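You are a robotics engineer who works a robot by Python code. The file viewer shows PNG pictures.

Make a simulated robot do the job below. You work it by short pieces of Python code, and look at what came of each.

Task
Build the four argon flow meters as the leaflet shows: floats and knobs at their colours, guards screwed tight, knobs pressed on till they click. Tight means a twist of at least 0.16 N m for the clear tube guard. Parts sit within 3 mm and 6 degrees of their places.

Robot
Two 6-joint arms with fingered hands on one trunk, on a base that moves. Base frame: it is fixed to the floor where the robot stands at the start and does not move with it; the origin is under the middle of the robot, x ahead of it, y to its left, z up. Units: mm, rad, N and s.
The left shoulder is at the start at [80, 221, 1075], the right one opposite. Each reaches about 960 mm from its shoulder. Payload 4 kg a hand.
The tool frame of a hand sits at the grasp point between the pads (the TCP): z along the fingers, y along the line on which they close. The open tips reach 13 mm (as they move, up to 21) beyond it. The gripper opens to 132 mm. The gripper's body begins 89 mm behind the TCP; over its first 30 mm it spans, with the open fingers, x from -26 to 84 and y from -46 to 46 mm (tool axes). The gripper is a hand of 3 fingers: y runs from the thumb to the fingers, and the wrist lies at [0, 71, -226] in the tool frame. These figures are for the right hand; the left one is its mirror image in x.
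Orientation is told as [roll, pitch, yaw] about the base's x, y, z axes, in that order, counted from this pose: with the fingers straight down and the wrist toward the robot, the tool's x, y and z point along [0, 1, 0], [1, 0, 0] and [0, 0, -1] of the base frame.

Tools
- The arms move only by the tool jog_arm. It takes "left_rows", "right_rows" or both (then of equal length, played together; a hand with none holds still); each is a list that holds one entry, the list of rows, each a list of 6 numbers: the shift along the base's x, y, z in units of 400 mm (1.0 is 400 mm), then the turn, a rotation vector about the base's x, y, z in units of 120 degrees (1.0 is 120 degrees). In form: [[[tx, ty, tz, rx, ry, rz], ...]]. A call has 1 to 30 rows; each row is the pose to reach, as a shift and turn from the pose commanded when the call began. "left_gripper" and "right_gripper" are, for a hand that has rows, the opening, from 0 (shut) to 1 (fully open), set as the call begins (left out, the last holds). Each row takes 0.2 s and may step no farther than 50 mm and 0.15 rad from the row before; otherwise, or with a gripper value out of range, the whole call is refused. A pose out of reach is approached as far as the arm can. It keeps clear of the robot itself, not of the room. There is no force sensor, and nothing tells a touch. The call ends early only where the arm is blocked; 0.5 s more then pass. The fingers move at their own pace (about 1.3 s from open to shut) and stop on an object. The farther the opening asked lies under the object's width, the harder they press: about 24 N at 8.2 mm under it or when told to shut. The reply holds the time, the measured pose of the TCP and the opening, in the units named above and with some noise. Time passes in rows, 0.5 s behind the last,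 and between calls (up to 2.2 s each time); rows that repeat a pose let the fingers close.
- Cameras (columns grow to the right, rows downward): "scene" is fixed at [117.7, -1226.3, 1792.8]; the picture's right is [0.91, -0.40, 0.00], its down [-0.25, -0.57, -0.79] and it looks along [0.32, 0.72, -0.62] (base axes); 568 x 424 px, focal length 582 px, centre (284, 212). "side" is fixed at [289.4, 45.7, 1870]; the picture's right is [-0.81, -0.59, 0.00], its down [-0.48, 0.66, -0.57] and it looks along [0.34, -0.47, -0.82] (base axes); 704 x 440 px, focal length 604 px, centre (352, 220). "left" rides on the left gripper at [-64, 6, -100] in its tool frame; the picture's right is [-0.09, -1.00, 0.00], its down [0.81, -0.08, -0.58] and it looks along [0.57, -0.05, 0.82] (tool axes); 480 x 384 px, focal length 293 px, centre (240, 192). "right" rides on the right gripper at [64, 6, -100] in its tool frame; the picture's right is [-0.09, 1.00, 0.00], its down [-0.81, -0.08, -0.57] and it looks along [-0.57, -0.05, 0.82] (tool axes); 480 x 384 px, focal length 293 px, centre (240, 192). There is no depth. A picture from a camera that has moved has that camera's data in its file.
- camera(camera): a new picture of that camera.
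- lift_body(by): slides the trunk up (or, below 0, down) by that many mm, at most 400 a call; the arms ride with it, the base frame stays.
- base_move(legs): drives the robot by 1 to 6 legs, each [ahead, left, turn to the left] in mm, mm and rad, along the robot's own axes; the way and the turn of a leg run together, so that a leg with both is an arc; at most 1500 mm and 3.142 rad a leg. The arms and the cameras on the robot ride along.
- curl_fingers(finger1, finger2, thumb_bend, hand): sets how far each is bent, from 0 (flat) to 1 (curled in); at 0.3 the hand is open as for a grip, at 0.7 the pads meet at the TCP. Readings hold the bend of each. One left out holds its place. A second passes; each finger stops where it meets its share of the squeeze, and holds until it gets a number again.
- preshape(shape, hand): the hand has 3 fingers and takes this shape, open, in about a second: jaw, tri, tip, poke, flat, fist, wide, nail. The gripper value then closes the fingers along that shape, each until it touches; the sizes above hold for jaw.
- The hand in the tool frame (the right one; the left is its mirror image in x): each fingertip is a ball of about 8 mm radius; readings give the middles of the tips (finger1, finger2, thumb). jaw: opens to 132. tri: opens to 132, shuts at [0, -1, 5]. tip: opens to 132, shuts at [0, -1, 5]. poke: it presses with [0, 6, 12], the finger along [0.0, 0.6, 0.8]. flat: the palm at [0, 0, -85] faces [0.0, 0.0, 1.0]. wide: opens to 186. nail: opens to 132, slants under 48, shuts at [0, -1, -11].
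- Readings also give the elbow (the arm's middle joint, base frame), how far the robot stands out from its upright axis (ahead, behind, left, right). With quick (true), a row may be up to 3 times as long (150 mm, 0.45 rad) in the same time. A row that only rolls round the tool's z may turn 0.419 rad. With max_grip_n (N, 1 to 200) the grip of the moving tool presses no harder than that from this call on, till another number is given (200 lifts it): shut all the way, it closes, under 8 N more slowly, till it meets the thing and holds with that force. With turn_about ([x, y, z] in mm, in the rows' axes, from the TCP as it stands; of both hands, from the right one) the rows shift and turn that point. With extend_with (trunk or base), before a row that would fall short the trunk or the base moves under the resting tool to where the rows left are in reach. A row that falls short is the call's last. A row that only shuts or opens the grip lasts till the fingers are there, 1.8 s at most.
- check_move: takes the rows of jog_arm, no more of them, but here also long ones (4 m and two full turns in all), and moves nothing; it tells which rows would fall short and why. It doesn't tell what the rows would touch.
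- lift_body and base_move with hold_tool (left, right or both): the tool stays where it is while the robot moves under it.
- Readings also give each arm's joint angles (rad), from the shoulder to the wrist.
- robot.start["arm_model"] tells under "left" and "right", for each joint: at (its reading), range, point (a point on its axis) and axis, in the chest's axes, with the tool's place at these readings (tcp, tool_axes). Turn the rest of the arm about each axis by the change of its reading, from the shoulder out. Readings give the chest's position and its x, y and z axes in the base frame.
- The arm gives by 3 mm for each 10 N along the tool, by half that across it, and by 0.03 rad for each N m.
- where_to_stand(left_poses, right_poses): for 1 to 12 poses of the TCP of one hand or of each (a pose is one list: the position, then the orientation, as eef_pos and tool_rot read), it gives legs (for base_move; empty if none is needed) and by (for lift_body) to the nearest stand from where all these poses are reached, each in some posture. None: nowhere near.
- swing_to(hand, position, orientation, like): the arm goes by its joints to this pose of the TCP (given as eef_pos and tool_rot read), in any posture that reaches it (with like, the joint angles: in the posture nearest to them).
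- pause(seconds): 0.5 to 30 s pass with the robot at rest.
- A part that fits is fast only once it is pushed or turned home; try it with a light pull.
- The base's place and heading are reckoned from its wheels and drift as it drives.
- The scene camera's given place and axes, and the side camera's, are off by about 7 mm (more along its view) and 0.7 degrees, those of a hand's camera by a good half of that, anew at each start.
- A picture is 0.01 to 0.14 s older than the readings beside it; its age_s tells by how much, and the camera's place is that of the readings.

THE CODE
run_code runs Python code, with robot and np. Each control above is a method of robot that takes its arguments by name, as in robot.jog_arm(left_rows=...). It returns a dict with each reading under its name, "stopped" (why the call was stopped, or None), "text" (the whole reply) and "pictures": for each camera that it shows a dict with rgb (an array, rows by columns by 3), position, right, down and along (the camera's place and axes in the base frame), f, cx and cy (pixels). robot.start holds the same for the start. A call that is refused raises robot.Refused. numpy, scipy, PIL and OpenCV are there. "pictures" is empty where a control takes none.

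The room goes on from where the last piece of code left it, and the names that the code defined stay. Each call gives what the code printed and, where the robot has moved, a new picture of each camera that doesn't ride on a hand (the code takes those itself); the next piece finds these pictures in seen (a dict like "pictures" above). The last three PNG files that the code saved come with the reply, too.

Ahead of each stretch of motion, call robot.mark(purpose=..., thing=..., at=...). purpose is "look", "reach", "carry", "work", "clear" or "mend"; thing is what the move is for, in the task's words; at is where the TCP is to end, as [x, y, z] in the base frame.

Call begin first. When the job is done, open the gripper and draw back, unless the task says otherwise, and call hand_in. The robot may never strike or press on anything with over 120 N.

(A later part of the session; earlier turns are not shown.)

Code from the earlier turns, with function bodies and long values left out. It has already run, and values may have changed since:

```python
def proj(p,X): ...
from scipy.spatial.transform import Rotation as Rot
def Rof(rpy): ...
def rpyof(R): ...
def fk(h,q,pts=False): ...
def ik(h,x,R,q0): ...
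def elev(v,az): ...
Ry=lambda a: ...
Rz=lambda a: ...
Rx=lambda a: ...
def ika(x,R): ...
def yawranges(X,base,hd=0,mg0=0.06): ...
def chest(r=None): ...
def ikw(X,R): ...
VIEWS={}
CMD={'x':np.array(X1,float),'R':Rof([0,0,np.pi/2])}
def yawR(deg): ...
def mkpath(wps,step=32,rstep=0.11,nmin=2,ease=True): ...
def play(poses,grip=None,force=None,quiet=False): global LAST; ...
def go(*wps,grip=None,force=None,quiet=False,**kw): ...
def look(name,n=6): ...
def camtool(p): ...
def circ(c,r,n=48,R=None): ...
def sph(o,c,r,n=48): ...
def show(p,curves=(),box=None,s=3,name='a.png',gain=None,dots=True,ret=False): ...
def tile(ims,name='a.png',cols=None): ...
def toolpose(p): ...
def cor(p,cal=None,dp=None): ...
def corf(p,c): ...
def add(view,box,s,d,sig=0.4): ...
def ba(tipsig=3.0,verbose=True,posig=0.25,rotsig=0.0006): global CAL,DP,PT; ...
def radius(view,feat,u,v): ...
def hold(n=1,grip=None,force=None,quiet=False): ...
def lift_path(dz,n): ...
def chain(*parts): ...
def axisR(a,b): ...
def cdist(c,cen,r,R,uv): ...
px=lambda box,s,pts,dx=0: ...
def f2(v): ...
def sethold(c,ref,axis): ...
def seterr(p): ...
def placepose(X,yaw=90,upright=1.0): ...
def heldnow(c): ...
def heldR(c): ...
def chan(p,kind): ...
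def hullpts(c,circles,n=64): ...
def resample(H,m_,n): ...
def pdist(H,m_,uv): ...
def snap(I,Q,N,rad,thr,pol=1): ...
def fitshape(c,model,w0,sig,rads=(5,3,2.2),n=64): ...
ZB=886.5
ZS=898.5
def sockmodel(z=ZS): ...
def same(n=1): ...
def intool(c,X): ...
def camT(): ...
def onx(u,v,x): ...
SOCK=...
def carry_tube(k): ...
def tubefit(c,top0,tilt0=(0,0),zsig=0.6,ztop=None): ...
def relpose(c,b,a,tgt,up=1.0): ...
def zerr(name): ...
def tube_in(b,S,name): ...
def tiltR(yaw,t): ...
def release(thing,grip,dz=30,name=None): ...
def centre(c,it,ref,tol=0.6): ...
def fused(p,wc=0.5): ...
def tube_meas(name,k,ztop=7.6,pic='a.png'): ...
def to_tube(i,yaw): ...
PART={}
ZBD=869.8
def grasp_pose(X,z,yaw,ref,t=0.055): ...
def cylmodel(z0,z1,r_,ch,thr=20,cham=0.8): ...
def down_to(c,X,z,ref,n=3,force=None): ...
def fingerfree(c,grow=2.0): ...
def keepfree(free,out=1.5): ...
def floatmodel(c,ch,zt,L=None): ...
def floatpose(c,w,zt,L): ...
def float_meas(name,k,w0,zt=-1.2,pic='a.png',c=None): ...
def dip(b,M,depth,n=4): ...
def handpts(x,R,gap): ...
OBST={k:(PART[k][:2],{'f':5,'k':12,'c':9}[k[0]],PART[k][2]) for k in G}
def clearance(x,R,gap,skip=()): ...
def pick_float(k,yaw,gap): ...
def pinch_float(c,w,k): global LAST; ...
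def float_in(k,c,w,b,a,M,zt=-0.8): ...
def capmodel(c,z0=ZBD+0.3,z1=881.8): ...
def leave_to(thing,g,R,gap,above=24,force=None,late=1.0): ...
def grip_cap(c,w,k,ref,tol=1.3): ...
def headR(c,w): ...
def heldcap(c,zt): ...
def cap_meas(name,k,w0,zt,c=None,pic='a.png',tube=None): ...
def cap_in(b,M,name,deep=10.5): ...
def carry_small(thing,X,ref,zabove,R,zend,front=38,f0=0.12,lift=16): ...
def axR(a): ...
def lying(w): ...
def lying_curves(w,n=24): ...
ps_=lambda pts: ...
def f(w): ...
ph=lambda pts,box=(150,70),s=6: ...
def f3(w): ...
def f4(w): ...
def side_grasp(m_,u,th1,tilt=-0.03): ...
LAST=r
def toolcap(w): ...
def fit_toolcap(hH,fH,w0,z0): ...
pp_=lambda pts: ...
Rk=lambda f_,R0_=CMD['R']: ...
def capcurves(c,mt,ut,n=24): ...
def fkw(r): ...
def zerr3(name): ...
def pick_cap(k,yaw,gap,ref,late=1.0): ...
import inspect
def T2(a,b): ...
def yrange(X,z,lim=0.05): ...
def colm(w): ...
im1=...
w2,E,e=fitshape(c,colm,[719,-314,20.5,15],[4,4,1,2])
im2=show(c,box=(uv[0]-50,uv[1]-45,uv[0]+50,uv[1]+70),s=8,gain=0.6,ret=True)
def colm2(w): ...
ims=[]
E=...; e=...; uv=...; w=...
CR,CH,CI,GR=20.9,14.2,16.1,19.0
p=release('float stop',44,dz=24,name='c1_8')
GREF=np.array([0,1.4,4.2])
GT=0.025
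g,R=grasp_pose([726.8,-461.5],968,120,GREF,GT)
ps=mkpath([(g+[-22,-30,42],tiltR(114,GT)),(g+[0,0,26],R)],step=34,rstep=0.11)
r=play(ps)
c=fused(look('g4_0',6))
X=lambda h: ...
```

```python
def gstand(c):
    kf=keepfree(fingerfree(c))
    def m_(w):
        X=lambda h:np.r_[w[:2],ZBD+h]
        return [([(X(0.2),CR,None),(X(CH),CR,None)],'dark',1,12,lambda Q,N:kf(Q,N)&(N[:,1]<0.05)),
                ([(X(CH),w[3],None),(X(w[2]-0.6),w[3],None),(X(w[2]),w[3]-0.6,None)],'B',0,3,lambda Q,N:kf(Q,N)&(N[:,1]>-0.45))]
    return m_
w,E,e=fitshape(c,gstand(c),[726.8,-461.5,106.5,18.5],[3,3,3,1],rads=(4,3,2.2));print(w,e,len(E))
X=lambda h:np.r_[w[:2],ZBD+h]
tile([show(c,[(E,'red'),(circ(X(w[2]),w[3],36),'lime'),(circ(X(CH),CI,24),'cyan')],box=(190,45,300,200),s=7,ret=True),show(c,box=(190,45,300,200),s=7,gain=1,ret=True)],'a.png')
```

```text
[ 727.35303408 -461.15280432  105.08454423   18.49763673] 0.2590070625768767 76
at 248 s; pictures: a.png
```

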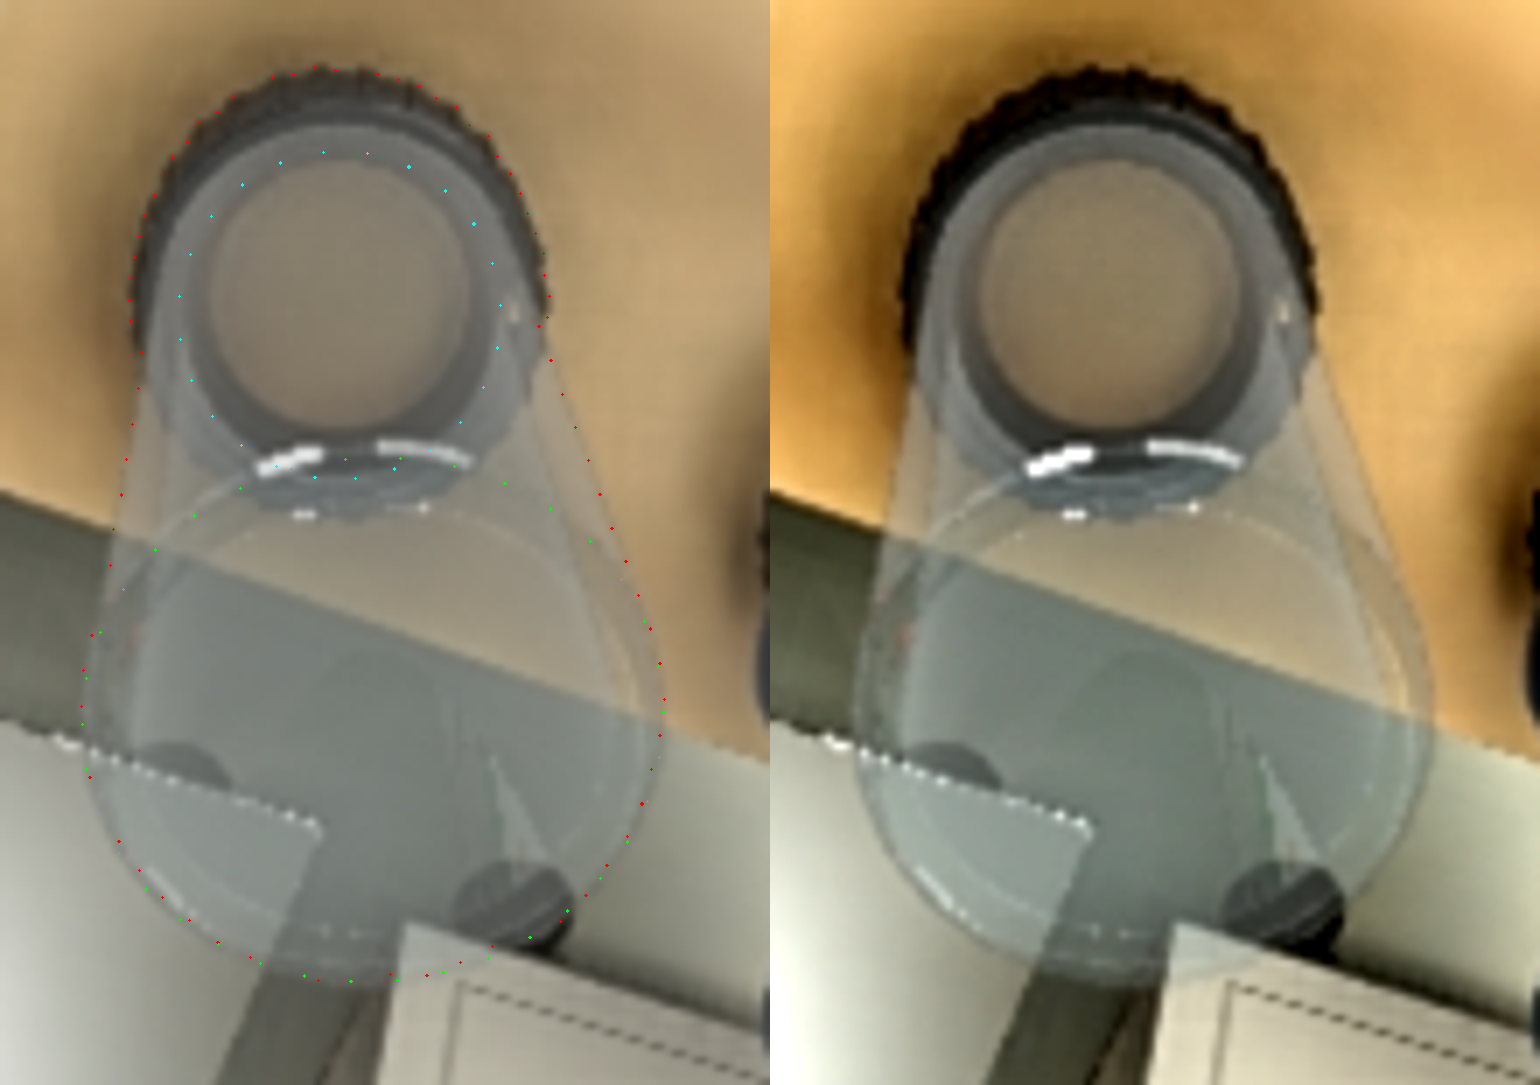

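```python
GL,GR=105.6,18.5
def gstand2(c):
    m0=gstand(c);return lambda w:m0([w[0],w[1],GL,GR])
r=down_to(c,w,ZBD+GL-9.3,GREF,force=14)
c=fused(look('g4_1',6));w1,E,e=fitshape(c,gstand(c),[w[0],w[1],GL,GR],[3,3,2,0.5],rads=(4,3,2.2));it=intool(c,np.r_[w1[:2],ZBD+GL-9.3]);print(w1,e,len(E),'in tool',it,zerr3('g4_1b'))
X=lambda h:np.r_[w1[:2],ZBD+h]
show(c,[(E,'red'),(circ(X(w1[2]),w1[3],36),'lime')],box=(150,45,340,250),s=4.5,name='a.png')
```

```text
t=249.2 n=3 cmd=[ 728.2 -462.5  970. ] err=[-0.1  1.3  2.1] rot=[ 0.004  0.003 -0.004] gap=43.6 mg=0.65 
[ 727.4738392  -461.08617671  106.7564684    18.48247654] 0.2363337052004929 73 in tool [0.12582905 1.08103028 4.72204183] (2.2149540201429545, array([1.1, 2.1, 3.5]))
at 249 s; pictures: scene, side, a.png
```

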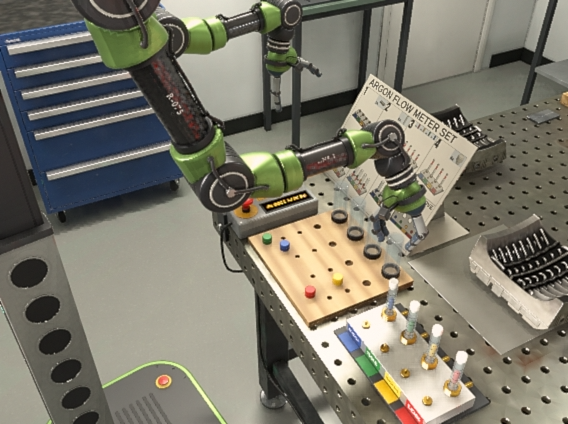

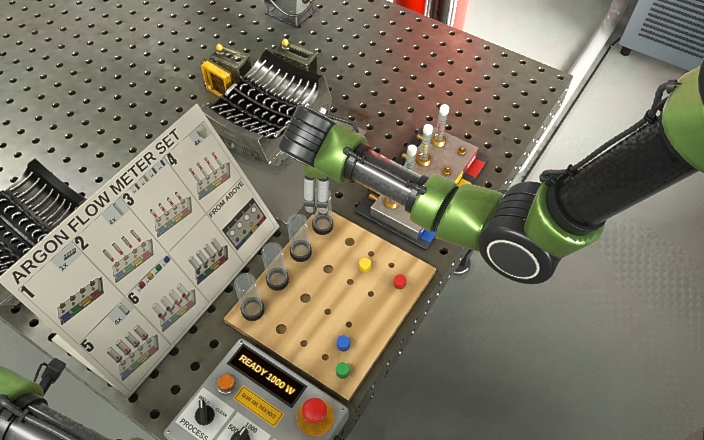

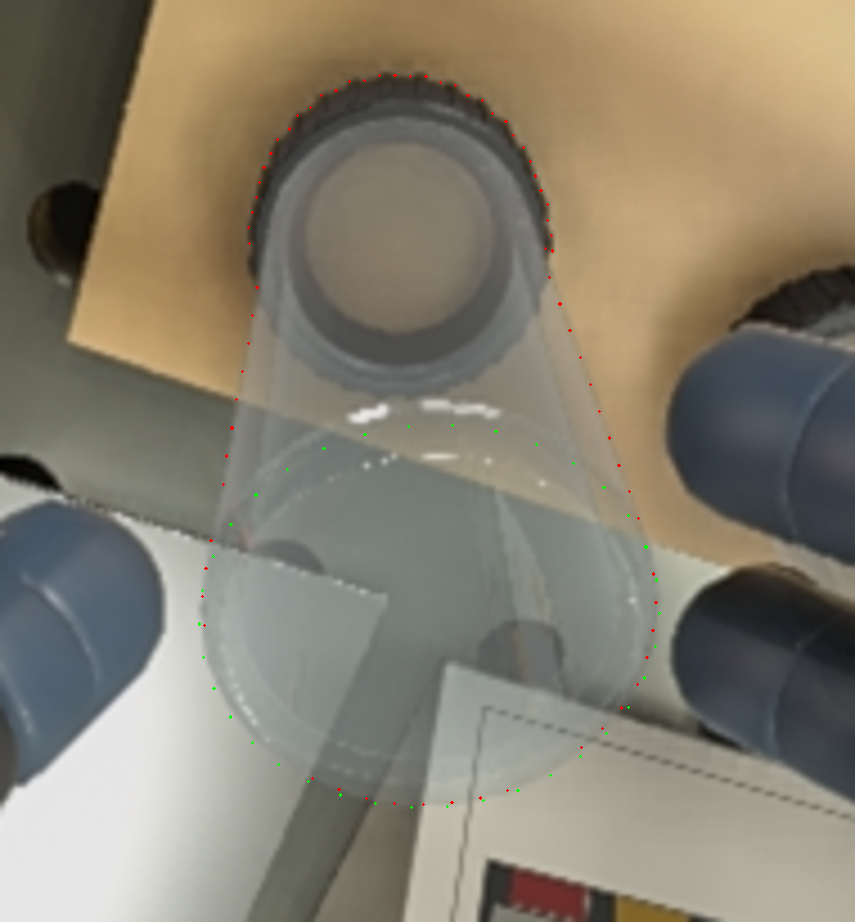

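```python
r=hold(1,grip=0,force=14);print(r['right_fingertips'],r['right_bend'])
c=fused(look('g4_2',6));w2,E,e=fitshape(c,gstand(c),[w1[0],w1[1],GL,GR],[3,3,2,0.5],rads=(4,3,2.2));it=intool(c,np.r_[w2[:2],ZBD]);print(w2,e,len(E),'base in tool',it,zerr3('g4_2b'))
show(c,[(E,'red')],box=(150,45,340,250),s=4.5,name='a.png')
```

```text
t=250.4 n=1 cmd=[ 728.2 -462.5  970. ] err=[-0.1  1.1  1.7] rot=[ 0.004  0.    -0.003] gap=29.6 mg=0.70 
[[12.4, 23.1, 5.3], [-11.2, 22.3, 6.3], [-0.5, -23.2, 2.7]] [0.61, 0.61, 0.61]
[ 727.80955976 -462.29304258  105.19566004   19.59489877] 0.28213403801749026 46 base in tool [  0.60059298  -2.76676496 100.75246897] (1.4653022855200863, array([0.7, 1.7, 2. ]))
at 250 s; pictures: scene, side, a.png
```

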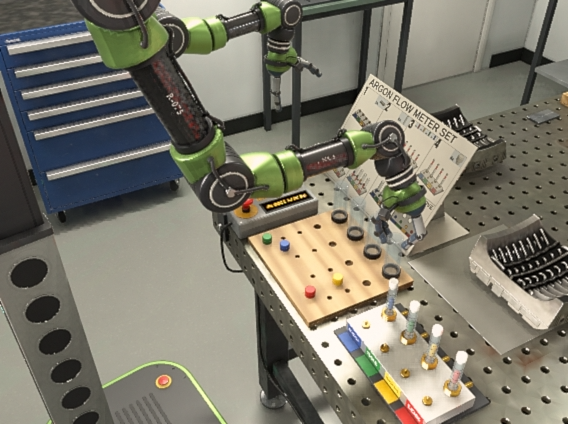

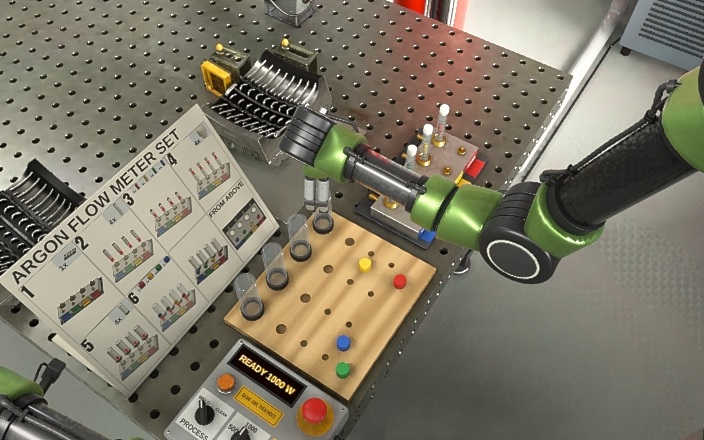

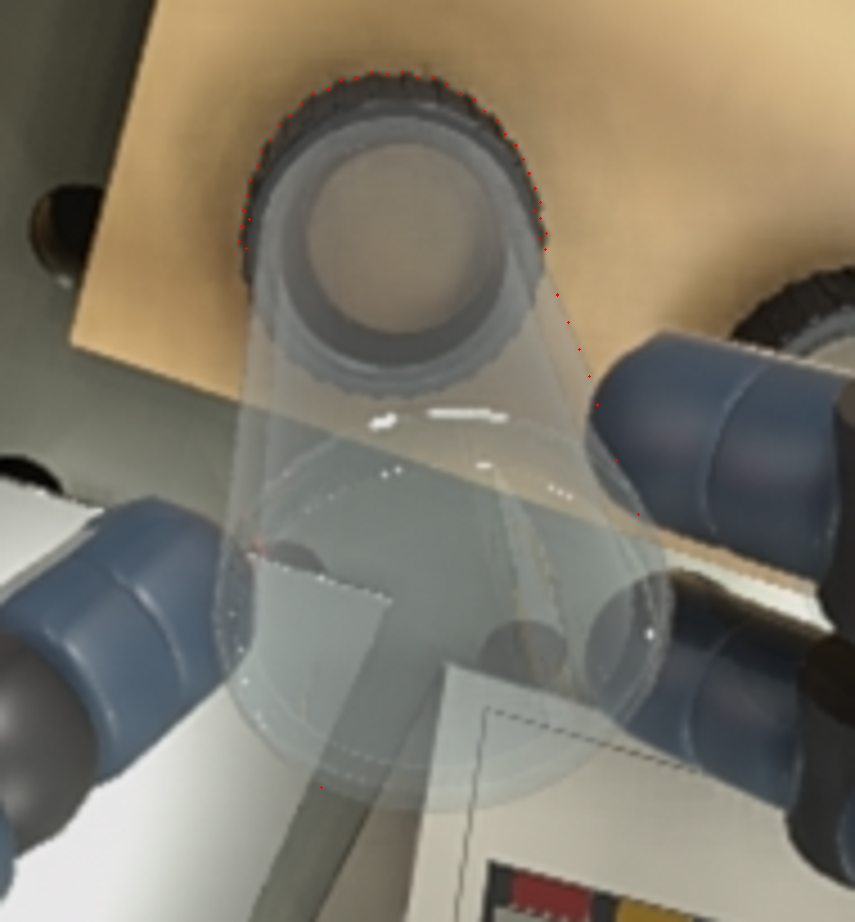

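```python
GC=np.array([0,1.6,4.5])
def gaxis(c,w,bz):
    B=c['tx']+c['tR']@np.r_[w[:2],bz];T=c['tx']+c['tR']@GC;a=(T-B)/np.linalg.norm(T-B);return B,a,axR(a)
def gheld(c,bz,full=False):
    kf=keepfree(fingerfree(c))
    def m_(w):
        B,a,R=gaxis(c,w,bz)
        return [([(B+0.2*a,CR,R),(B+CH*a,CR,R)],'dark',1,12,lambda Q,N:kf(Q,N)&(N[:,1]<0.05))]
    return m_
def carry_guard(k,yaw,bz,b0,t=GT,above=7):
    x=CMD['x'].copy();R=tiltR(yaw,t);T=np.r_[SOCK[k][:2],988.5+above]-R@np.r_[b0,bz]
    robot.mark(purpose='carry',thing='clear tube guard',at=[float(T[0]),float(T[1]),float(ZS+bz-4)])
    rv=Rot.from_matrix(R@CMD['R'].T).as_rotvec();Rk=lambda f_,R0_=CMD['R']:Rot.from_rotvec(f_*rv).as_matrix()@R0_
    return x,T,R,Rk
x,T,R,Rk=carry_guard('R',122,101.2,[0.6,-2.8])
ps=chain(lambda:lift_path(16,3),lambda:mkpath([(x+[-2,-14,55],Rk(0.1)),(np.array([700,-590,T[2]+1]),Rk(0.6)),(T+[12,45,4],R),(T,R)],step=34,rstep=0.11))
def gclear(ps,bz,b0,skip=()):
    best=(99,None)
    for x_,R_ in ps:
        B=x_+R_@np.r_[b0,bz]
        for k,(xy,r_,zt) in OBST.items():
            if k in skip: continue
            d=np.hypot(max(0,np.linalg.norm(B[:2]-xy)-r_-CR),max(0,B[2]-zt))
            if d<best[0]: best=(round(float(d),1),k)
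    return best
del OBST['g4'];print(gclear(ps,101.2,[0.6,-2.8]),len(ps),min(ikw(*p_)[1] for p_ in ps))
r=play(ps);print(r['right_fingertips'])
c=fused(look('g4_3',6));w,E,e=fitshape(c,gheld(c,101.2),[0.6,-2.8],[4,4],rads=(8,5,3,2.2));B,a,Rg=gaxis(c,w,101.2);print(w,e,len(E),B,a)
show(c,[(E,'red'),(circ(np.r_[SOCK['R'][:2],988.5],9,24),'lime'),(circ(np.r_[SOCK['R'][:2],ZS],15,24),'cyan')],box=(150,0,340,250),s=4,name='a.png')
```

```text
(7.0, 'tR') 16 0.23318346033144355
t=254.7 n=16 cmd=[ 656.  -777.9 1096.7] err=[-1.3 -2.2 -0.4] rot=[-0.001  0.002  0.002] gap=29.0 mg=0.23 
[[12.2, 21.9, 3.9], [-12.0, 21.4, 4.7], [0.0, -22.3, 3.6]]
[-0.8523768  -1.84660398] 0.244192873172736 25 [ 655.9709452  -777.85899566  995.47175554] [-0.01339758  0.00553936  0.9998949 ]
at 255 s; pictures: scene, side, a.png
```

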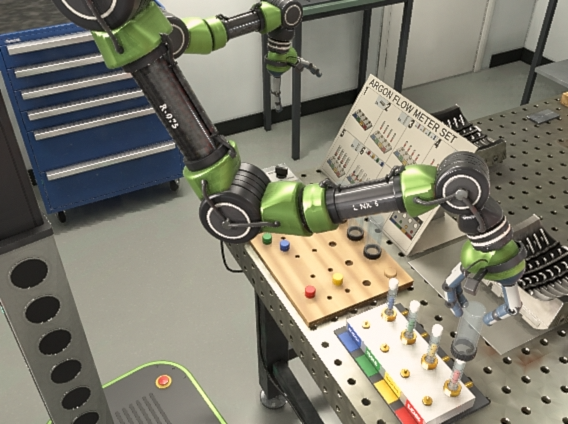

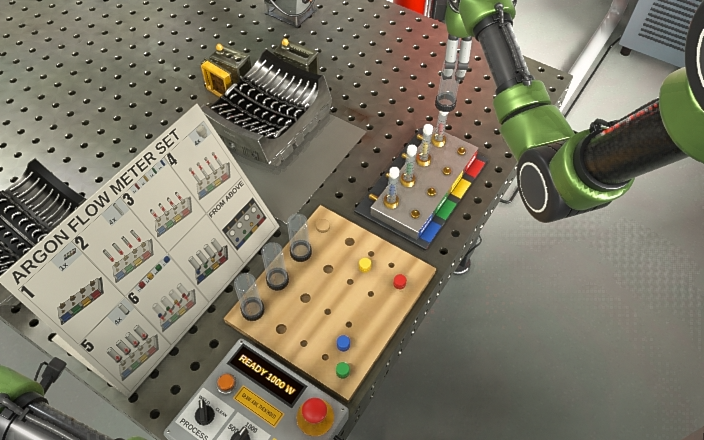

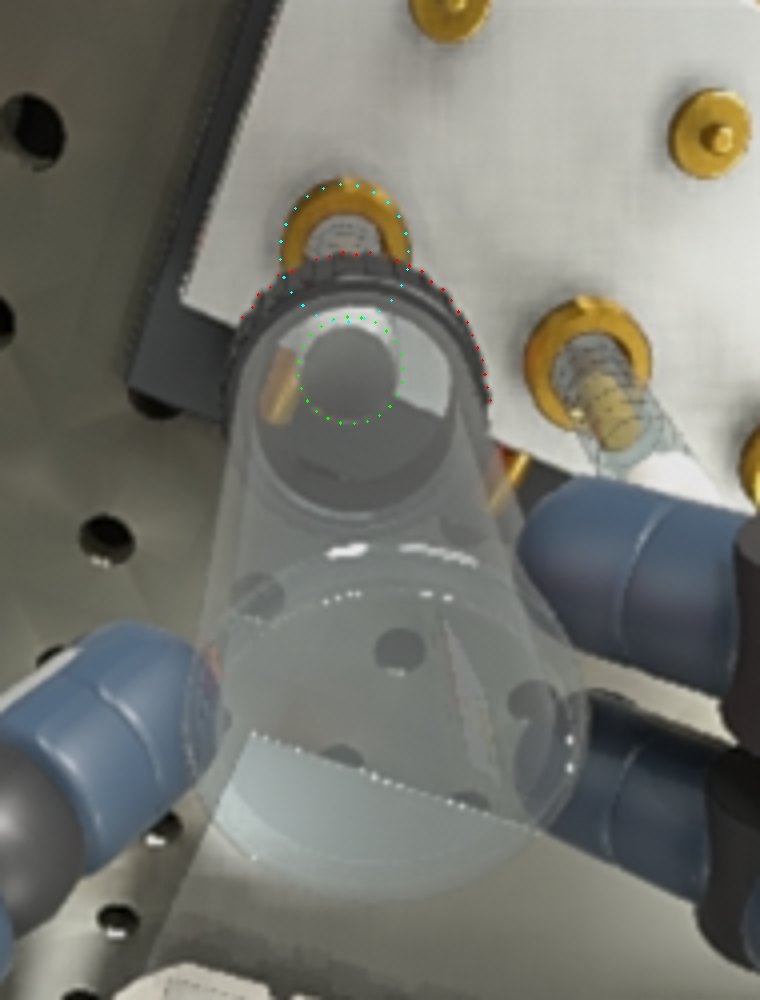

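```python
def discmodel(r_=8.0,h=3.0): return lambda w:[([(np.r_[w[:2],ZB],r_,None),(np.r_[w[:2],ZB+h],r_,None)],'brass',1,20,None)]
ims=[]
for k in 'RY':
    ws,E1,e=fitshape(c,sockmodel(),SOCK[k][:2],[3,3]);print('sock',k,ws.round(2),round(e,2),len(E1))
    wd,E2,e=fitshape(c,lambda w:discmodel(w[2],w[3])(w),[*PART['stem'+k][:2],9,3],[3,3,2,0.5],rads=(5,4,3,2.2));print('disc',k,wd.round(2),round(e,2),len(E2),(ws-wd[:2]).round(2))
go(relpose(c,B,a,np.r_[SOCK['R'][:2],ZS+3.2],up=0.7),step=26)
c=fused(look('g4_4',8));w,E,e=fitshape(c,gheld(c,101.2),w,[4,4],rads=(4,3,2.2));B,a,Rg=gaxis(c,w,101.2);print(w,e,len(E),B,a,LAST['right_fingertips'])
tile([show(c,[(E,'red'),(circ(np.r_[SOCK['R'][:2],ZS],14,24),'cyan')],box=(160,0,380,200),s=4,ret=True),show(c,box=(195,52,285,142),s=9,gain=0.8,ret=True)],'a.png')
```

```text
sock R [ 656.38 -777.55] 0.09 37
disc R [ 600.29 -780.52    8.41    3.01] 0.06 28 [56.1   2.97]
sock Y [ 652.97 -711.4 ] 0.13 50
disc Y [ 596.86 -714.25    8.34    4.93] 0.12 64 [56.1   2.85]
t=256.2 n=5 cmd=[ 656.5 -778.8 1003. ] err=[-0.1  0.6 -0.1] rot=[-0.    -0.     0.002] gap=29.0 mg=0.24 
[-0.85596971 -1.89612699] 0.253533792883848 34 [ 655.41834357 -777.09885847  901.71245247] [-4.98987704e-03  1.63289593e-04  9.99987537e-01] [[12.2, 21.9, 3.9], [-12.0, 21.4, 4.7], [0.0, -22.3, 3.6]]
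at 256 s; pictures: scene, side, a.png
```

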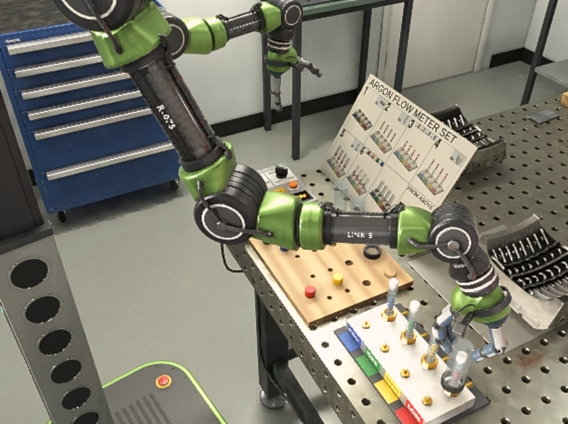

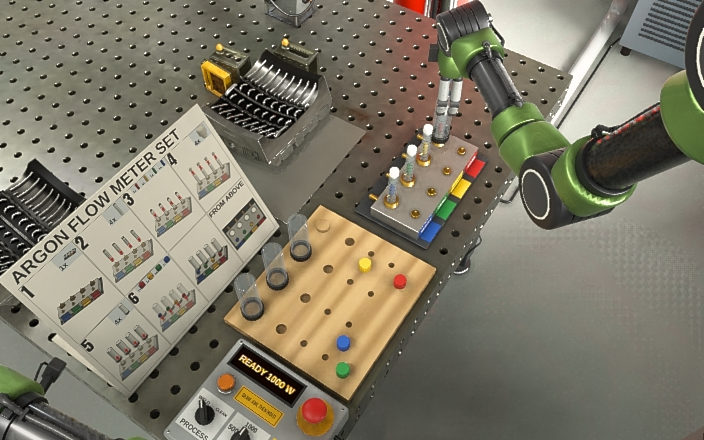

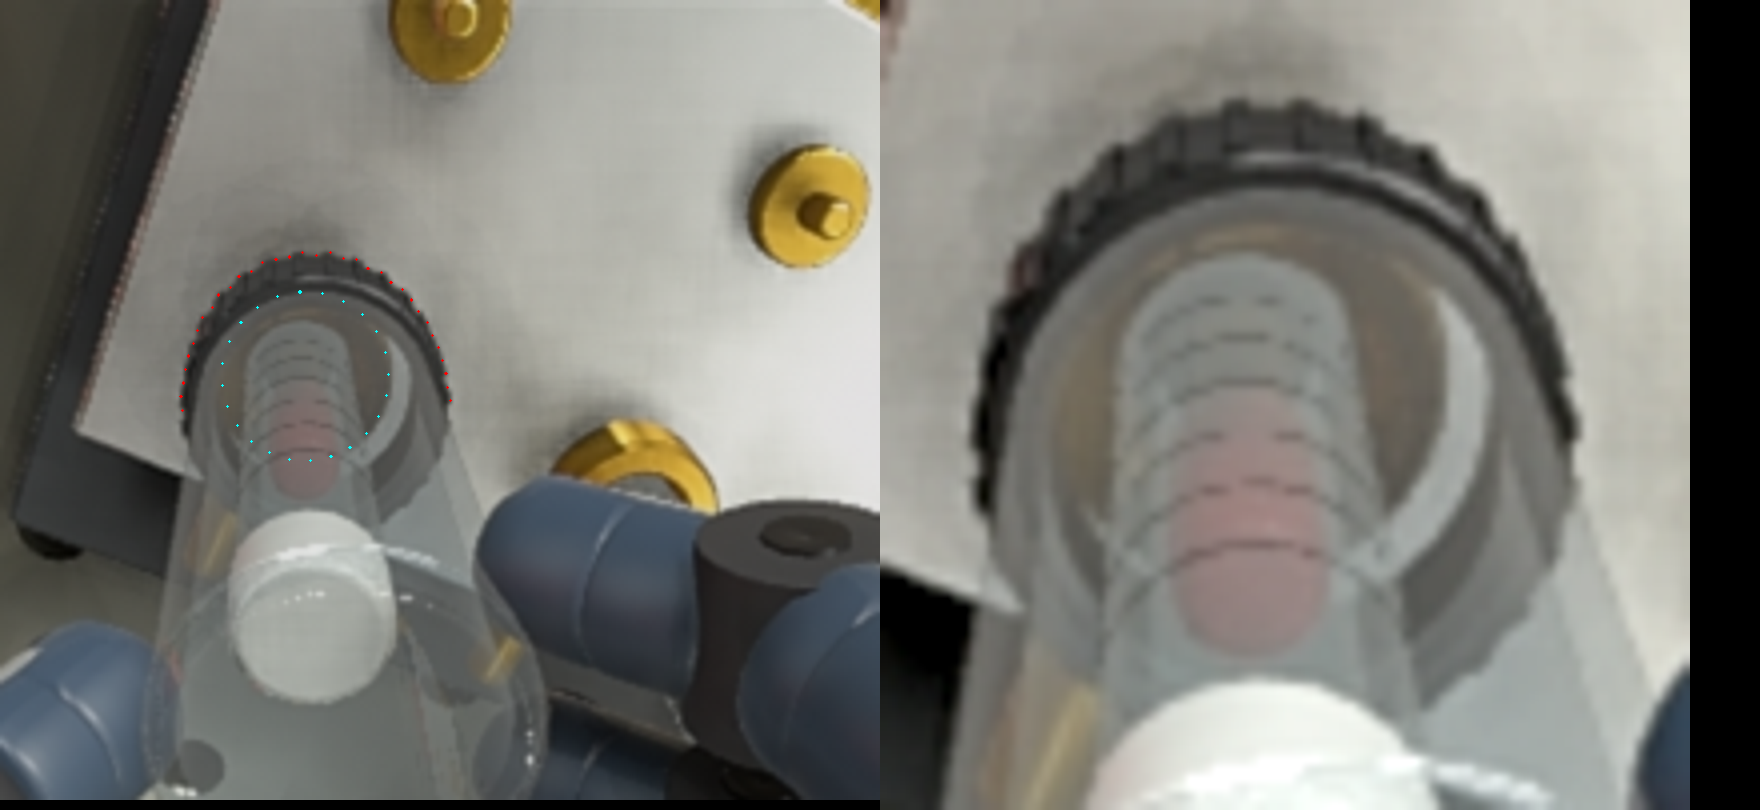

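```python
HD=np.radians(2.93);UX=np.array([np.cos(HD),np.sin(HD)]);UY=np.array([-np.sin(HD),np.cos(HD)]);IDX={'R':0,'Y':1,'G':2,'B':3}
def sock_from_discs(c,k,pr=True):
    out=[];kf=keepfree(fingerfree(c));Es=[]
    for j in 'RYGB':
        D=SOCK[j][:2]-56*UX;uv=proj(c,np.r_[D,ZB+3][None])[0]
        if not(10<uv[0]<470 and -2<uv[1]<260) or abs(IDX[j]-IDX[k])>1: continue
        try: wd,E,e=fitshape(c,lambda w:[([(np.r_[w[:2],ZB],8.3,None),(np.r_[w[:2],ZB+4.5],8.3,None)],'brass',1,20,kf)],D,[3,3],rads=(5,3,2.2))
        except Exception as ex: continue
        if len(E)<20: continue
        s_=wd+56*UX+(IDX[k]-IDX[j])*66*UY;out.append((s_,len(E)/(1+abs(IDX[j]-IDX[k]))));Es.append(E)
        if pr: print('  disc',j,wd.round(2),len(E),round(e,2),'->',s_.round(2))
    if not out: return None,np.zeros((0,2))
    return np.average([o[0] for o in out],0,[o[1] for o in out]),np.vstack(Es)
def sock_inside(c,S0):
    m_=lambda w:[([(np.r_[w[:2],ZS-1],15,None),(np.r_[w[:2],ZS],14,None)],'brass',1,5,lambda Q,N:(np.abs(N[:,0])>0.72)&(N[:,1]>-0.25))]
    return fitshape(c,m_,S0,[1,1],rads=(2.5,2.2),n=96)
S,E1=sock_from_discs(c,'R');Si,E2,e=sock_inside(c,S);print('sock',S.round(2),Si.round(2),len(E2),round(e,2),'B-S',(B[:2]-S).round(2),(B[:2]-Si).round(2))
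show(c,[(E2,'red'),(circ(np.r_[S,ZS-1],15,36),'cyan'),(circ(B,16.1,36,Rg),'yellow'),(circ(B+CH*a,16.1,36,Rg),'lime')],box=(195,52,285,142),s=11,gain=0.8,name='a.png')
```

```text
disc R [ 600.3  -781.77] 36 0.09 -> [ 656.23 -778.91]
  disc Y [ 596.67 -715.01] 60 0.32 -> [ 655.97 -778.07]
sock [ 656.11 -778.53] [ 656.55 -777.96] 11 0.18 B-S [-0.69  1.43] [-1.14  0.86]
at 256 s; pictures: a.png
```

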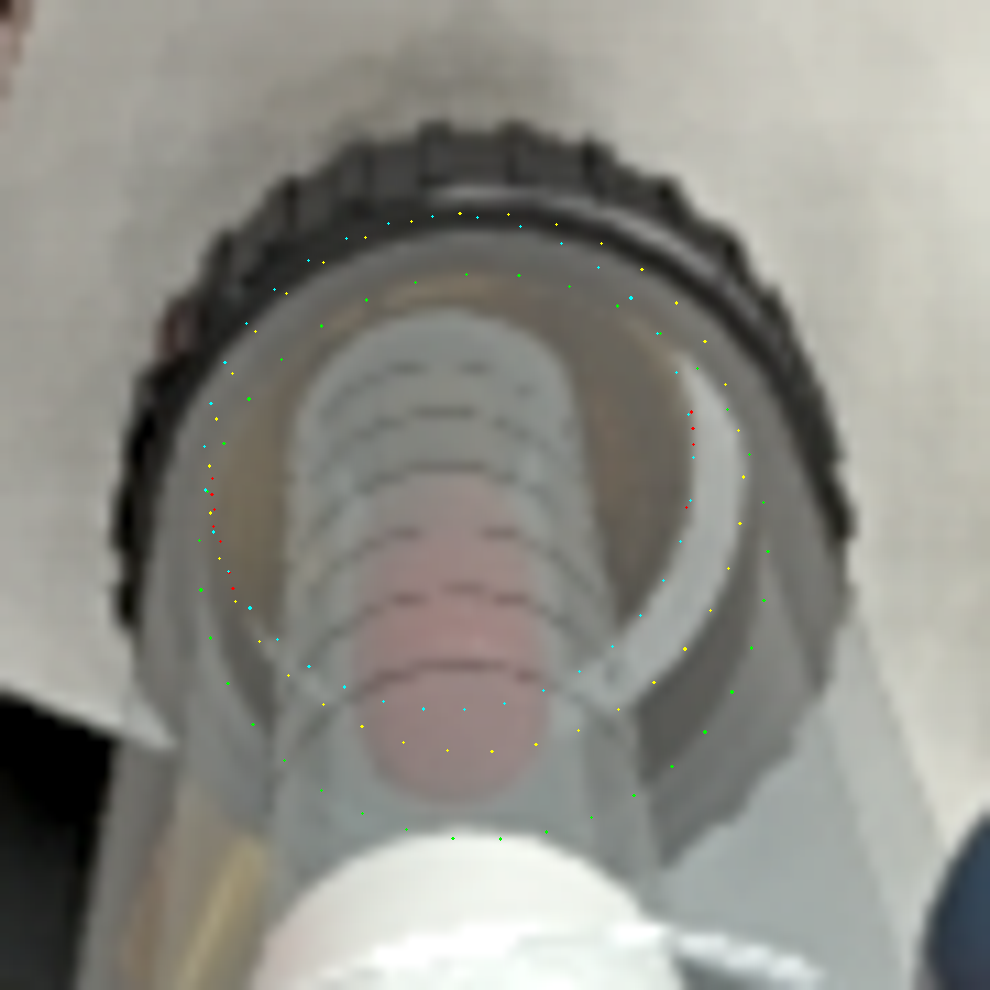

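```python
SR=S.copy();x=CMD['x']+np.r_[(S-B[:2])*1.1,0];R=CMD['R'];h_=B[2]-ZS
r=play([(x+[0,0,dz],R) for dz in(-0.3*h_,-0.7*h_,-h_-1,-h_-3,-h_-4.5)]);print(zerr3('g4_5z'),r['right_fingertips'])
def gmeas(name,k,w,bz,pic='a.png',n=6):
    c=fused(look(name,n));w,E,e=fitshape(c,gheld(c,bz),w,[4,4],rads=(4,3,2.2));B,a,Rg=gaxis(c,w,bz);S,E1=sock_from_discs(c,k,False)
    if S is None: S=SOCK[k][:2]
    print(name,'w',w.round(2),round(e,2),len(E),'B',B.round(2),'a',a.round(3),'S',S.round(2),'B-S',(B[:2]-S).round(2))
    im=show(c,[(E,'red'),(E1,'red'),(circ(np.r_[S,ZS-1],15,36),'cyan'),(circ(B,16.1,36,Rg),'yellow')],box=(195,52,285,142),s=8,gain=0.8,ret=True)
    if pic: tile([show(c,[(E1,'red')],box=(140,0,380,240),s=3,ret=True),im],pic)
    return c,w,B,a,S
c,w,B,a,S=gmeas('g4_5','R',w,101.2)
```

```text
t=257.5 n=5 cmd=[ 657.3 -780.4  995.2] err=[-0.1  0.5 -0.4] rot=[-0.    -0.     0.002] gap=29.0 mg=0.30 
(-0.5273261897859433, array([-1. , -0.4, -0.1])) [[12.2, 21.9, 3.9], [-12.0, 21.4, 4.7], [0.0, -22.3, 3.6]]
g4_5 w [-0.96 -1.85] 0.27 34 B [ 656.78 -778.61  893.67] a [-0.006 -0.     1.   ] S [ 656.67 -778.27] B-S [ 0.11 -0.33]
at 258 s; pictures: scene, side, a.png
```

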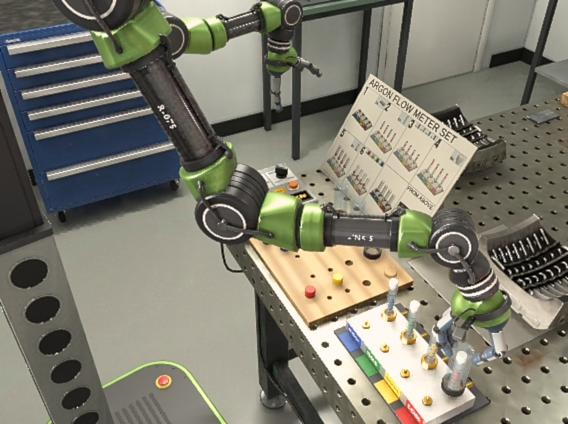

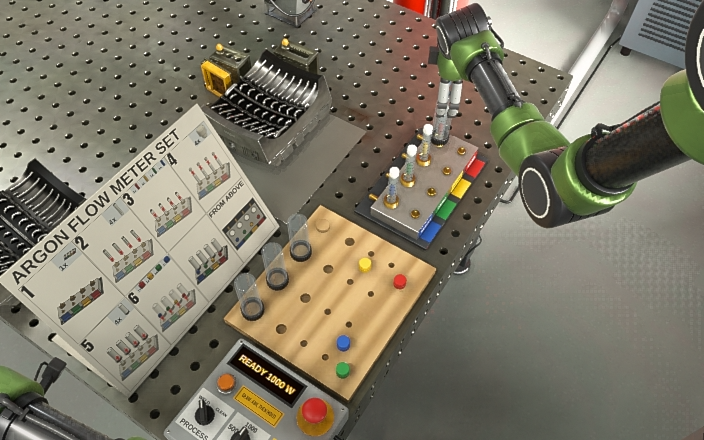

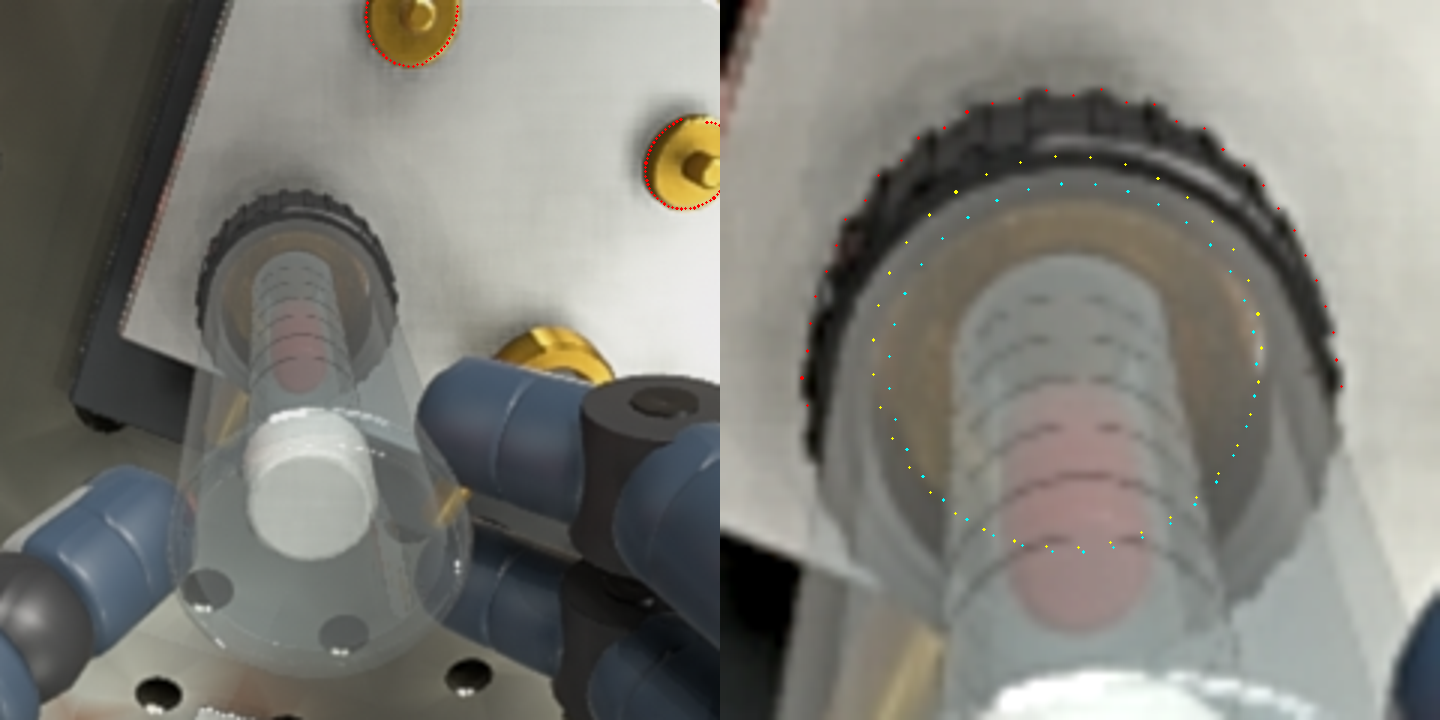

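```python
x=CMD['x'].copy();R=CMD['R']
r=play([(x+[0,0,dz],R) for dz in(-2.5,-5)]);print(zerr3('g4_6z'),r['right_fingertips'])
c,w,B,a,S=gmeas('g4_6','R',w,101.2)
```

```text
t=258.2 n=2 cmd=[ 657.3 -780.4  990.2] err=[0.2 0.1 2.9] rot=[-0.002 -0.003 -0.002] gap=29.2 mg=0.31 
(3.4629045714911704, array([1.7, 2.9, 5.9])) [[12.2, 21.9, 3.9], [-12.0, 21.4, 4.7], [0.0, -22.3, 3.6]]
g4_6 w [-0.82 -1.34] 0.21 34 B [ 657.08 -778.51  890.18] a [-0.004 -0.002  1.   ] S [ 656.92 -778.92] B-S [0.15 0.41]
at 258 s; pictures: scene, side, a.png
```

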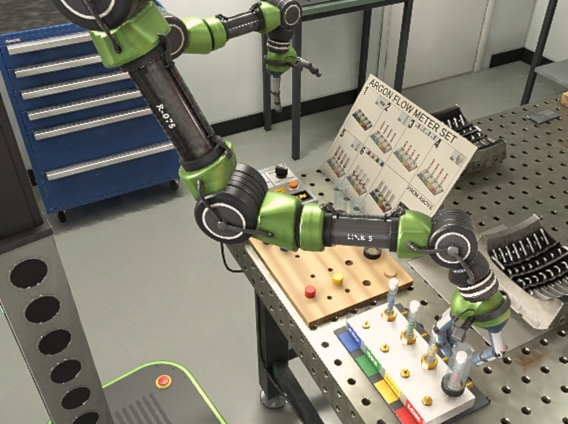

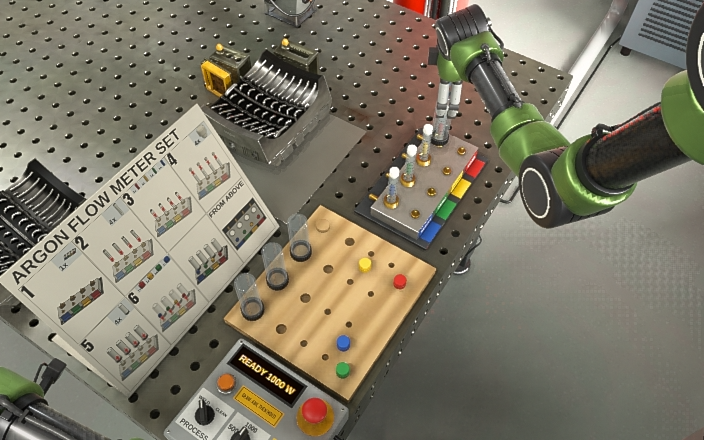

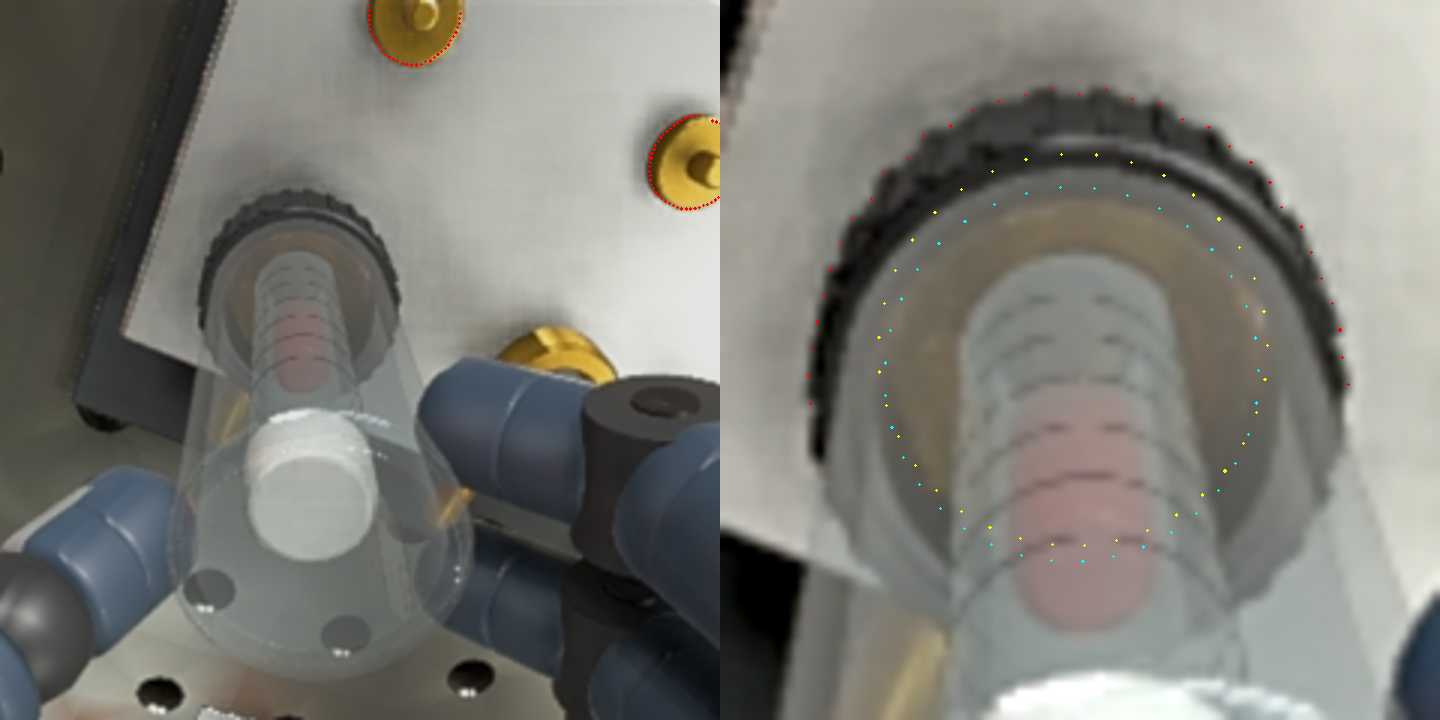

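```python
def yawof(R): return np.degrees(np.arctan2(R[1,1],R[0,1]))
def turn_path(deg,dz=0,ctr=None,rstep=0.14,x0=None,R0=None,ease=True,dxy=(0,0)):
    x0=CMD['x'] if x0 is None else x0;R0=CMD['R'] if R0 is None else R0
    P=x0+R0@(GC if ctr is None else np.array(ctr));n=max(2,int(np.ceil(abs(np.radians(deg))/rstep+(0.8 if ease else 0))))
    d=np.ones(n)
    if ease and n>3: d[0]=d[-1]=0.6
    t=np.cumsum(d)/d.sum();out=[]
    for s in t:
        Q=Rot.from_rotvec([0,0,np.radians(deg)*s]).as_matrix();out.append((P+Q@(x0-P)+np.r_[dxy,dz]*s,Q@R0))
    return out
print(yawof(CMD['R']))
for d in(-100,-105,-110,-115,-120):
    ps=turn_path(d,-0.6,[0.2,1.4,4.5]);print(d,len(ps),round(min(ikw(*p_)[1] for p_ in ps),3),min(clearance(a_,b_,30,['tR']) for a_,b_ in ps))
GC=np.array([0.2,1.4,4.5])
robot.mark(purpose='work',thing='clear tube guard',at=CMD['x'].tolist())
r=play(turn_path(-110,-0.6));print(zerr3('g4_7z'),r['right_fingertips'])
c,w,B,a,S=gmeas('g4_7','R',w,101.2)
```

```text
121.99015165776808
-100 14 0.187 (18.9, 'tY')
-105 14 0.16 (18.9, 'tY')
-110 15 0.135 (18.9, 'tY')
-115 16 0.113 (18.9, 'tY')
-120 16 0.095 (18.9, 'tY')
t=261.7 n=15 cmd=[ 654.8 -779.7  989.6] err=[-0.1 -0.6  2.9] rot=[-0.004  0.006  0.001] gap=29.5 mg=0.13 
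(3.343210335273284, array([2.6, 2.9, 4.6])) [[12.2, 21.9, 3.9], [-11.9, 21.3, 4.2], [0.0, -22.3, 3.6]]
g4_7 w [-0.5  -1.31] 0.25 33 B [ 655.88 -779.89  889.81] a [0.    0.005 1.   ] S [ 655.97 -779.21] B-S [-0.1  -0.68]
at 262 s; pictures: scene, side, a.png
```

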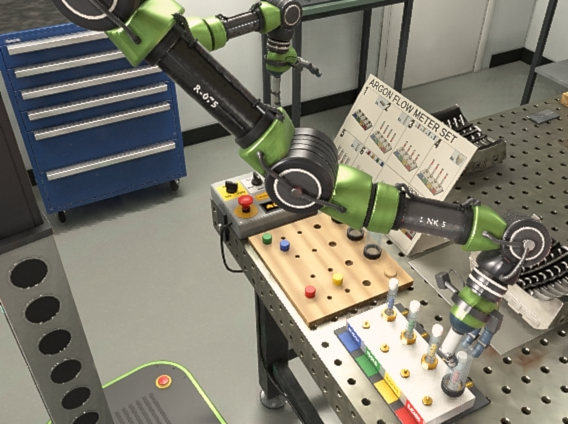

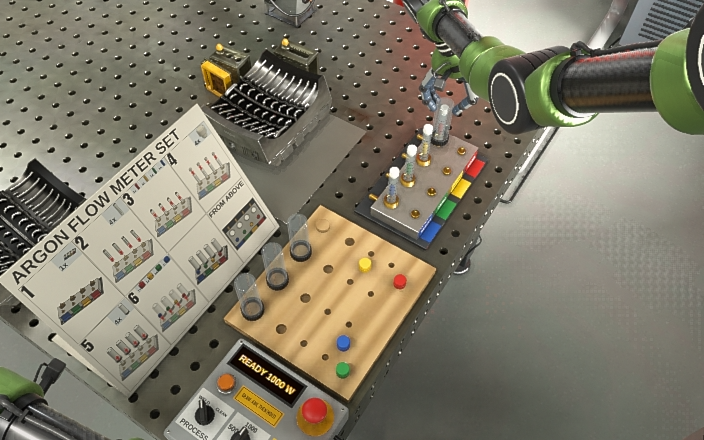

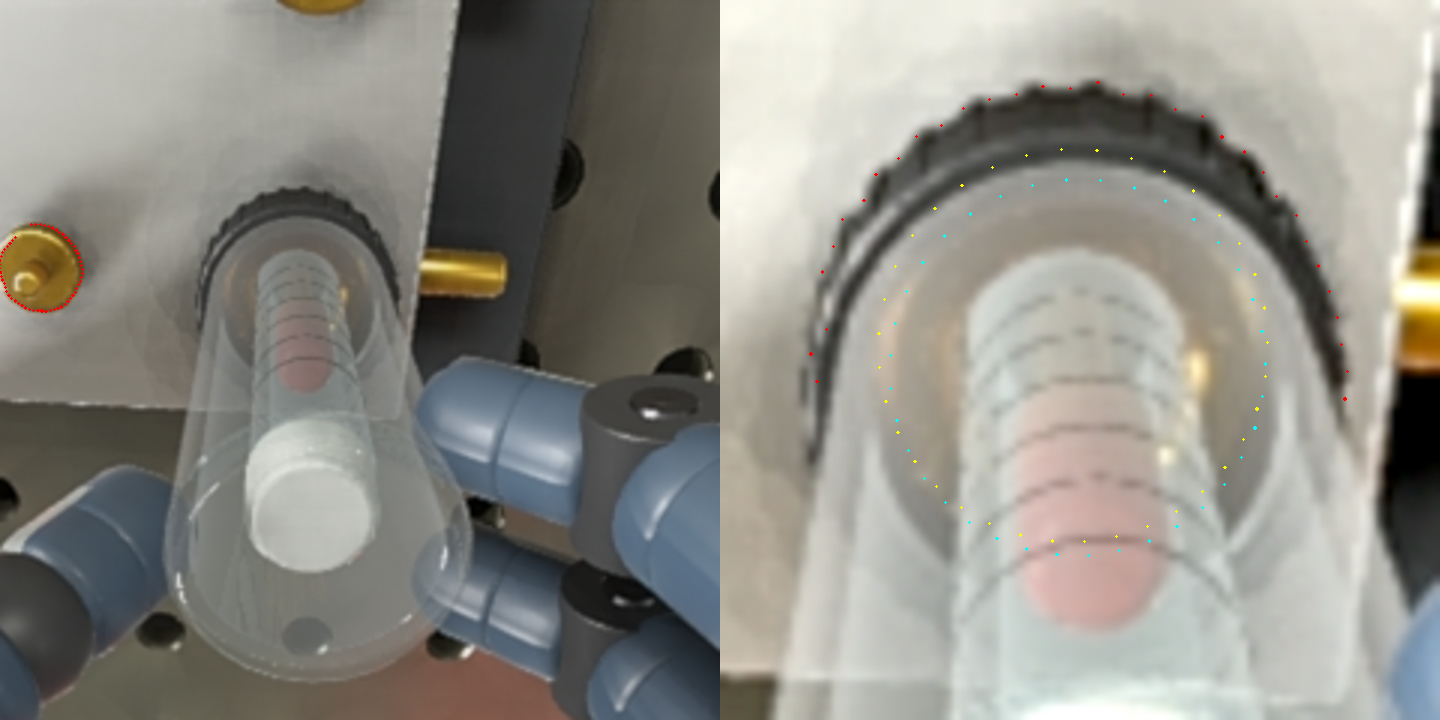

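```python
def back(deg,gap=42,dz=0,dxy=(0,0)):
    return play(chain(same,lambda:turn_path(deg,dz,dxy=dxy)),grip=gap)
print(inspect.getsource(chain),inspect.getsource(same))
r=back(113,dz=1.0);print(zerr3('g4_8z'),r['right_fingertips'])
def gfree(c):
    kf=keepfree(fingerfree(c))
    def m_(w):
        B=np.r_[w[:2],w[2]];a=np.r_[w[3]/100,w[4]/100,1];a/=np.linalg.norm(a);R=axR(a)
        return [([(B+0.2*a,CR,R),(B+CH*a,CR,R)],'dark',1,12,lambda Q,N:kf(Q,N)&(N[:,1]<0.05)),
                ([(B+CH*a,GR,R),(B+(GL-0.6)*a,GR,R),(B+GL*a,GR-0.6,R)],'gray',0,2.5,lambda Q,N:kf(Q,N)&(N[:,1]>-0.45))]
    return m_
def gfreemeas(name,k,z0,pic='a.png',n=8,c=None):
    c=c or fused(look(name,n));S,E1=sock_from_discs(c,k,False);S=SOCK[k][:2] if S is None else S
    w,E,e=fitshape(c,gfree(c),[*S,z0,0,0],[1,1,3,1,1],rads=(4,3,2.2))
    it=intool(c,np.r_[w[:2]+w[3:]/100*(GL-9),w[2]+GL-9]);print(name,'guard',w.round(2),round(e,2),len(E),'S',S.round(2),'grip pt in tool',it.round(2),'tx',c['tx'].round(1))
    if pic: show(c,[(E,'red'),(E1,'red')],box=(150,40,350,250),s=4.5,name=pic)
    return c,w,it
c,wg,it=gfreemeas('g4_8','R',892)
for n in('g4_5','g4_6','g4_7'): gfreemeas(n,'R',892,None,c=fused(VIEWS[n]))
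```

```text
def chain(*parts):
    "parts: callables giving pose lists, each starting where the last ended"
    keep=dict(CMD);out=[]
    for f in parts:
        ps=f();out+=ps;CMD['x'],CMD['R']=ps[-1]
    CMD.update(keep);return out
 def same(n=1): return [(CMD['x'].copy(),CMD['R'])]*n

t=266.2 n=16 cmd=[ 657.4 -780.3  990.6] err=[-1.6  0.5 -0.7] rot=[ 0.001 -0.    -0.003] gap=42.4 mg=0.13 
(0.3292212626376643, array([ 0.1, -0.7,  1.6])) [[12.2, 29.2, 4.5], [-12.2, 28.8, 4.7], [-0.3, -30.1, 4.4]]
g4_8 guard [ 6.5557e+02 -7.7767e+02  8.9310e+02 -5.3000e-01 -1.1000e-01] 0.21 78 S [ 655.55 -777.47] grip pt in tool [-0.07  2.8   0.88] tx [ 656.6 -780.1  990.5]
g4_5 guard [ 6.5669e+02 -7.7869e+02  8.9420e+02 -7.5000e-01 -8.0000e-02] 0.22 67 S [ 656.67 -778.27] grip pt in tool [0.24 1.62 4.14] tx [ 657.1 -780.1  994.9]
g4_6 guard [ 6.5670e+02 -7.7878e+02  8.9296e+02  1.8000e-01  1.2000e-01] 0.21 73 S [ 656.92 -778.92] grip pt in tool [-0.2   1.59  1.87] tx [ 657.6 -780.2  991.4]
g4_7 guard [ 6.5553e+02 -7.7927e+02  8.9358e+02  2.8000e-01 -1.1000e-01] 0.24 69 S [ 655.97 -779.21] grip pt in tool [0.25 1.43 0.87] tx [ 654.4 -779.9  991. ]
at 266 s; pictures: scene, side, a.png
```

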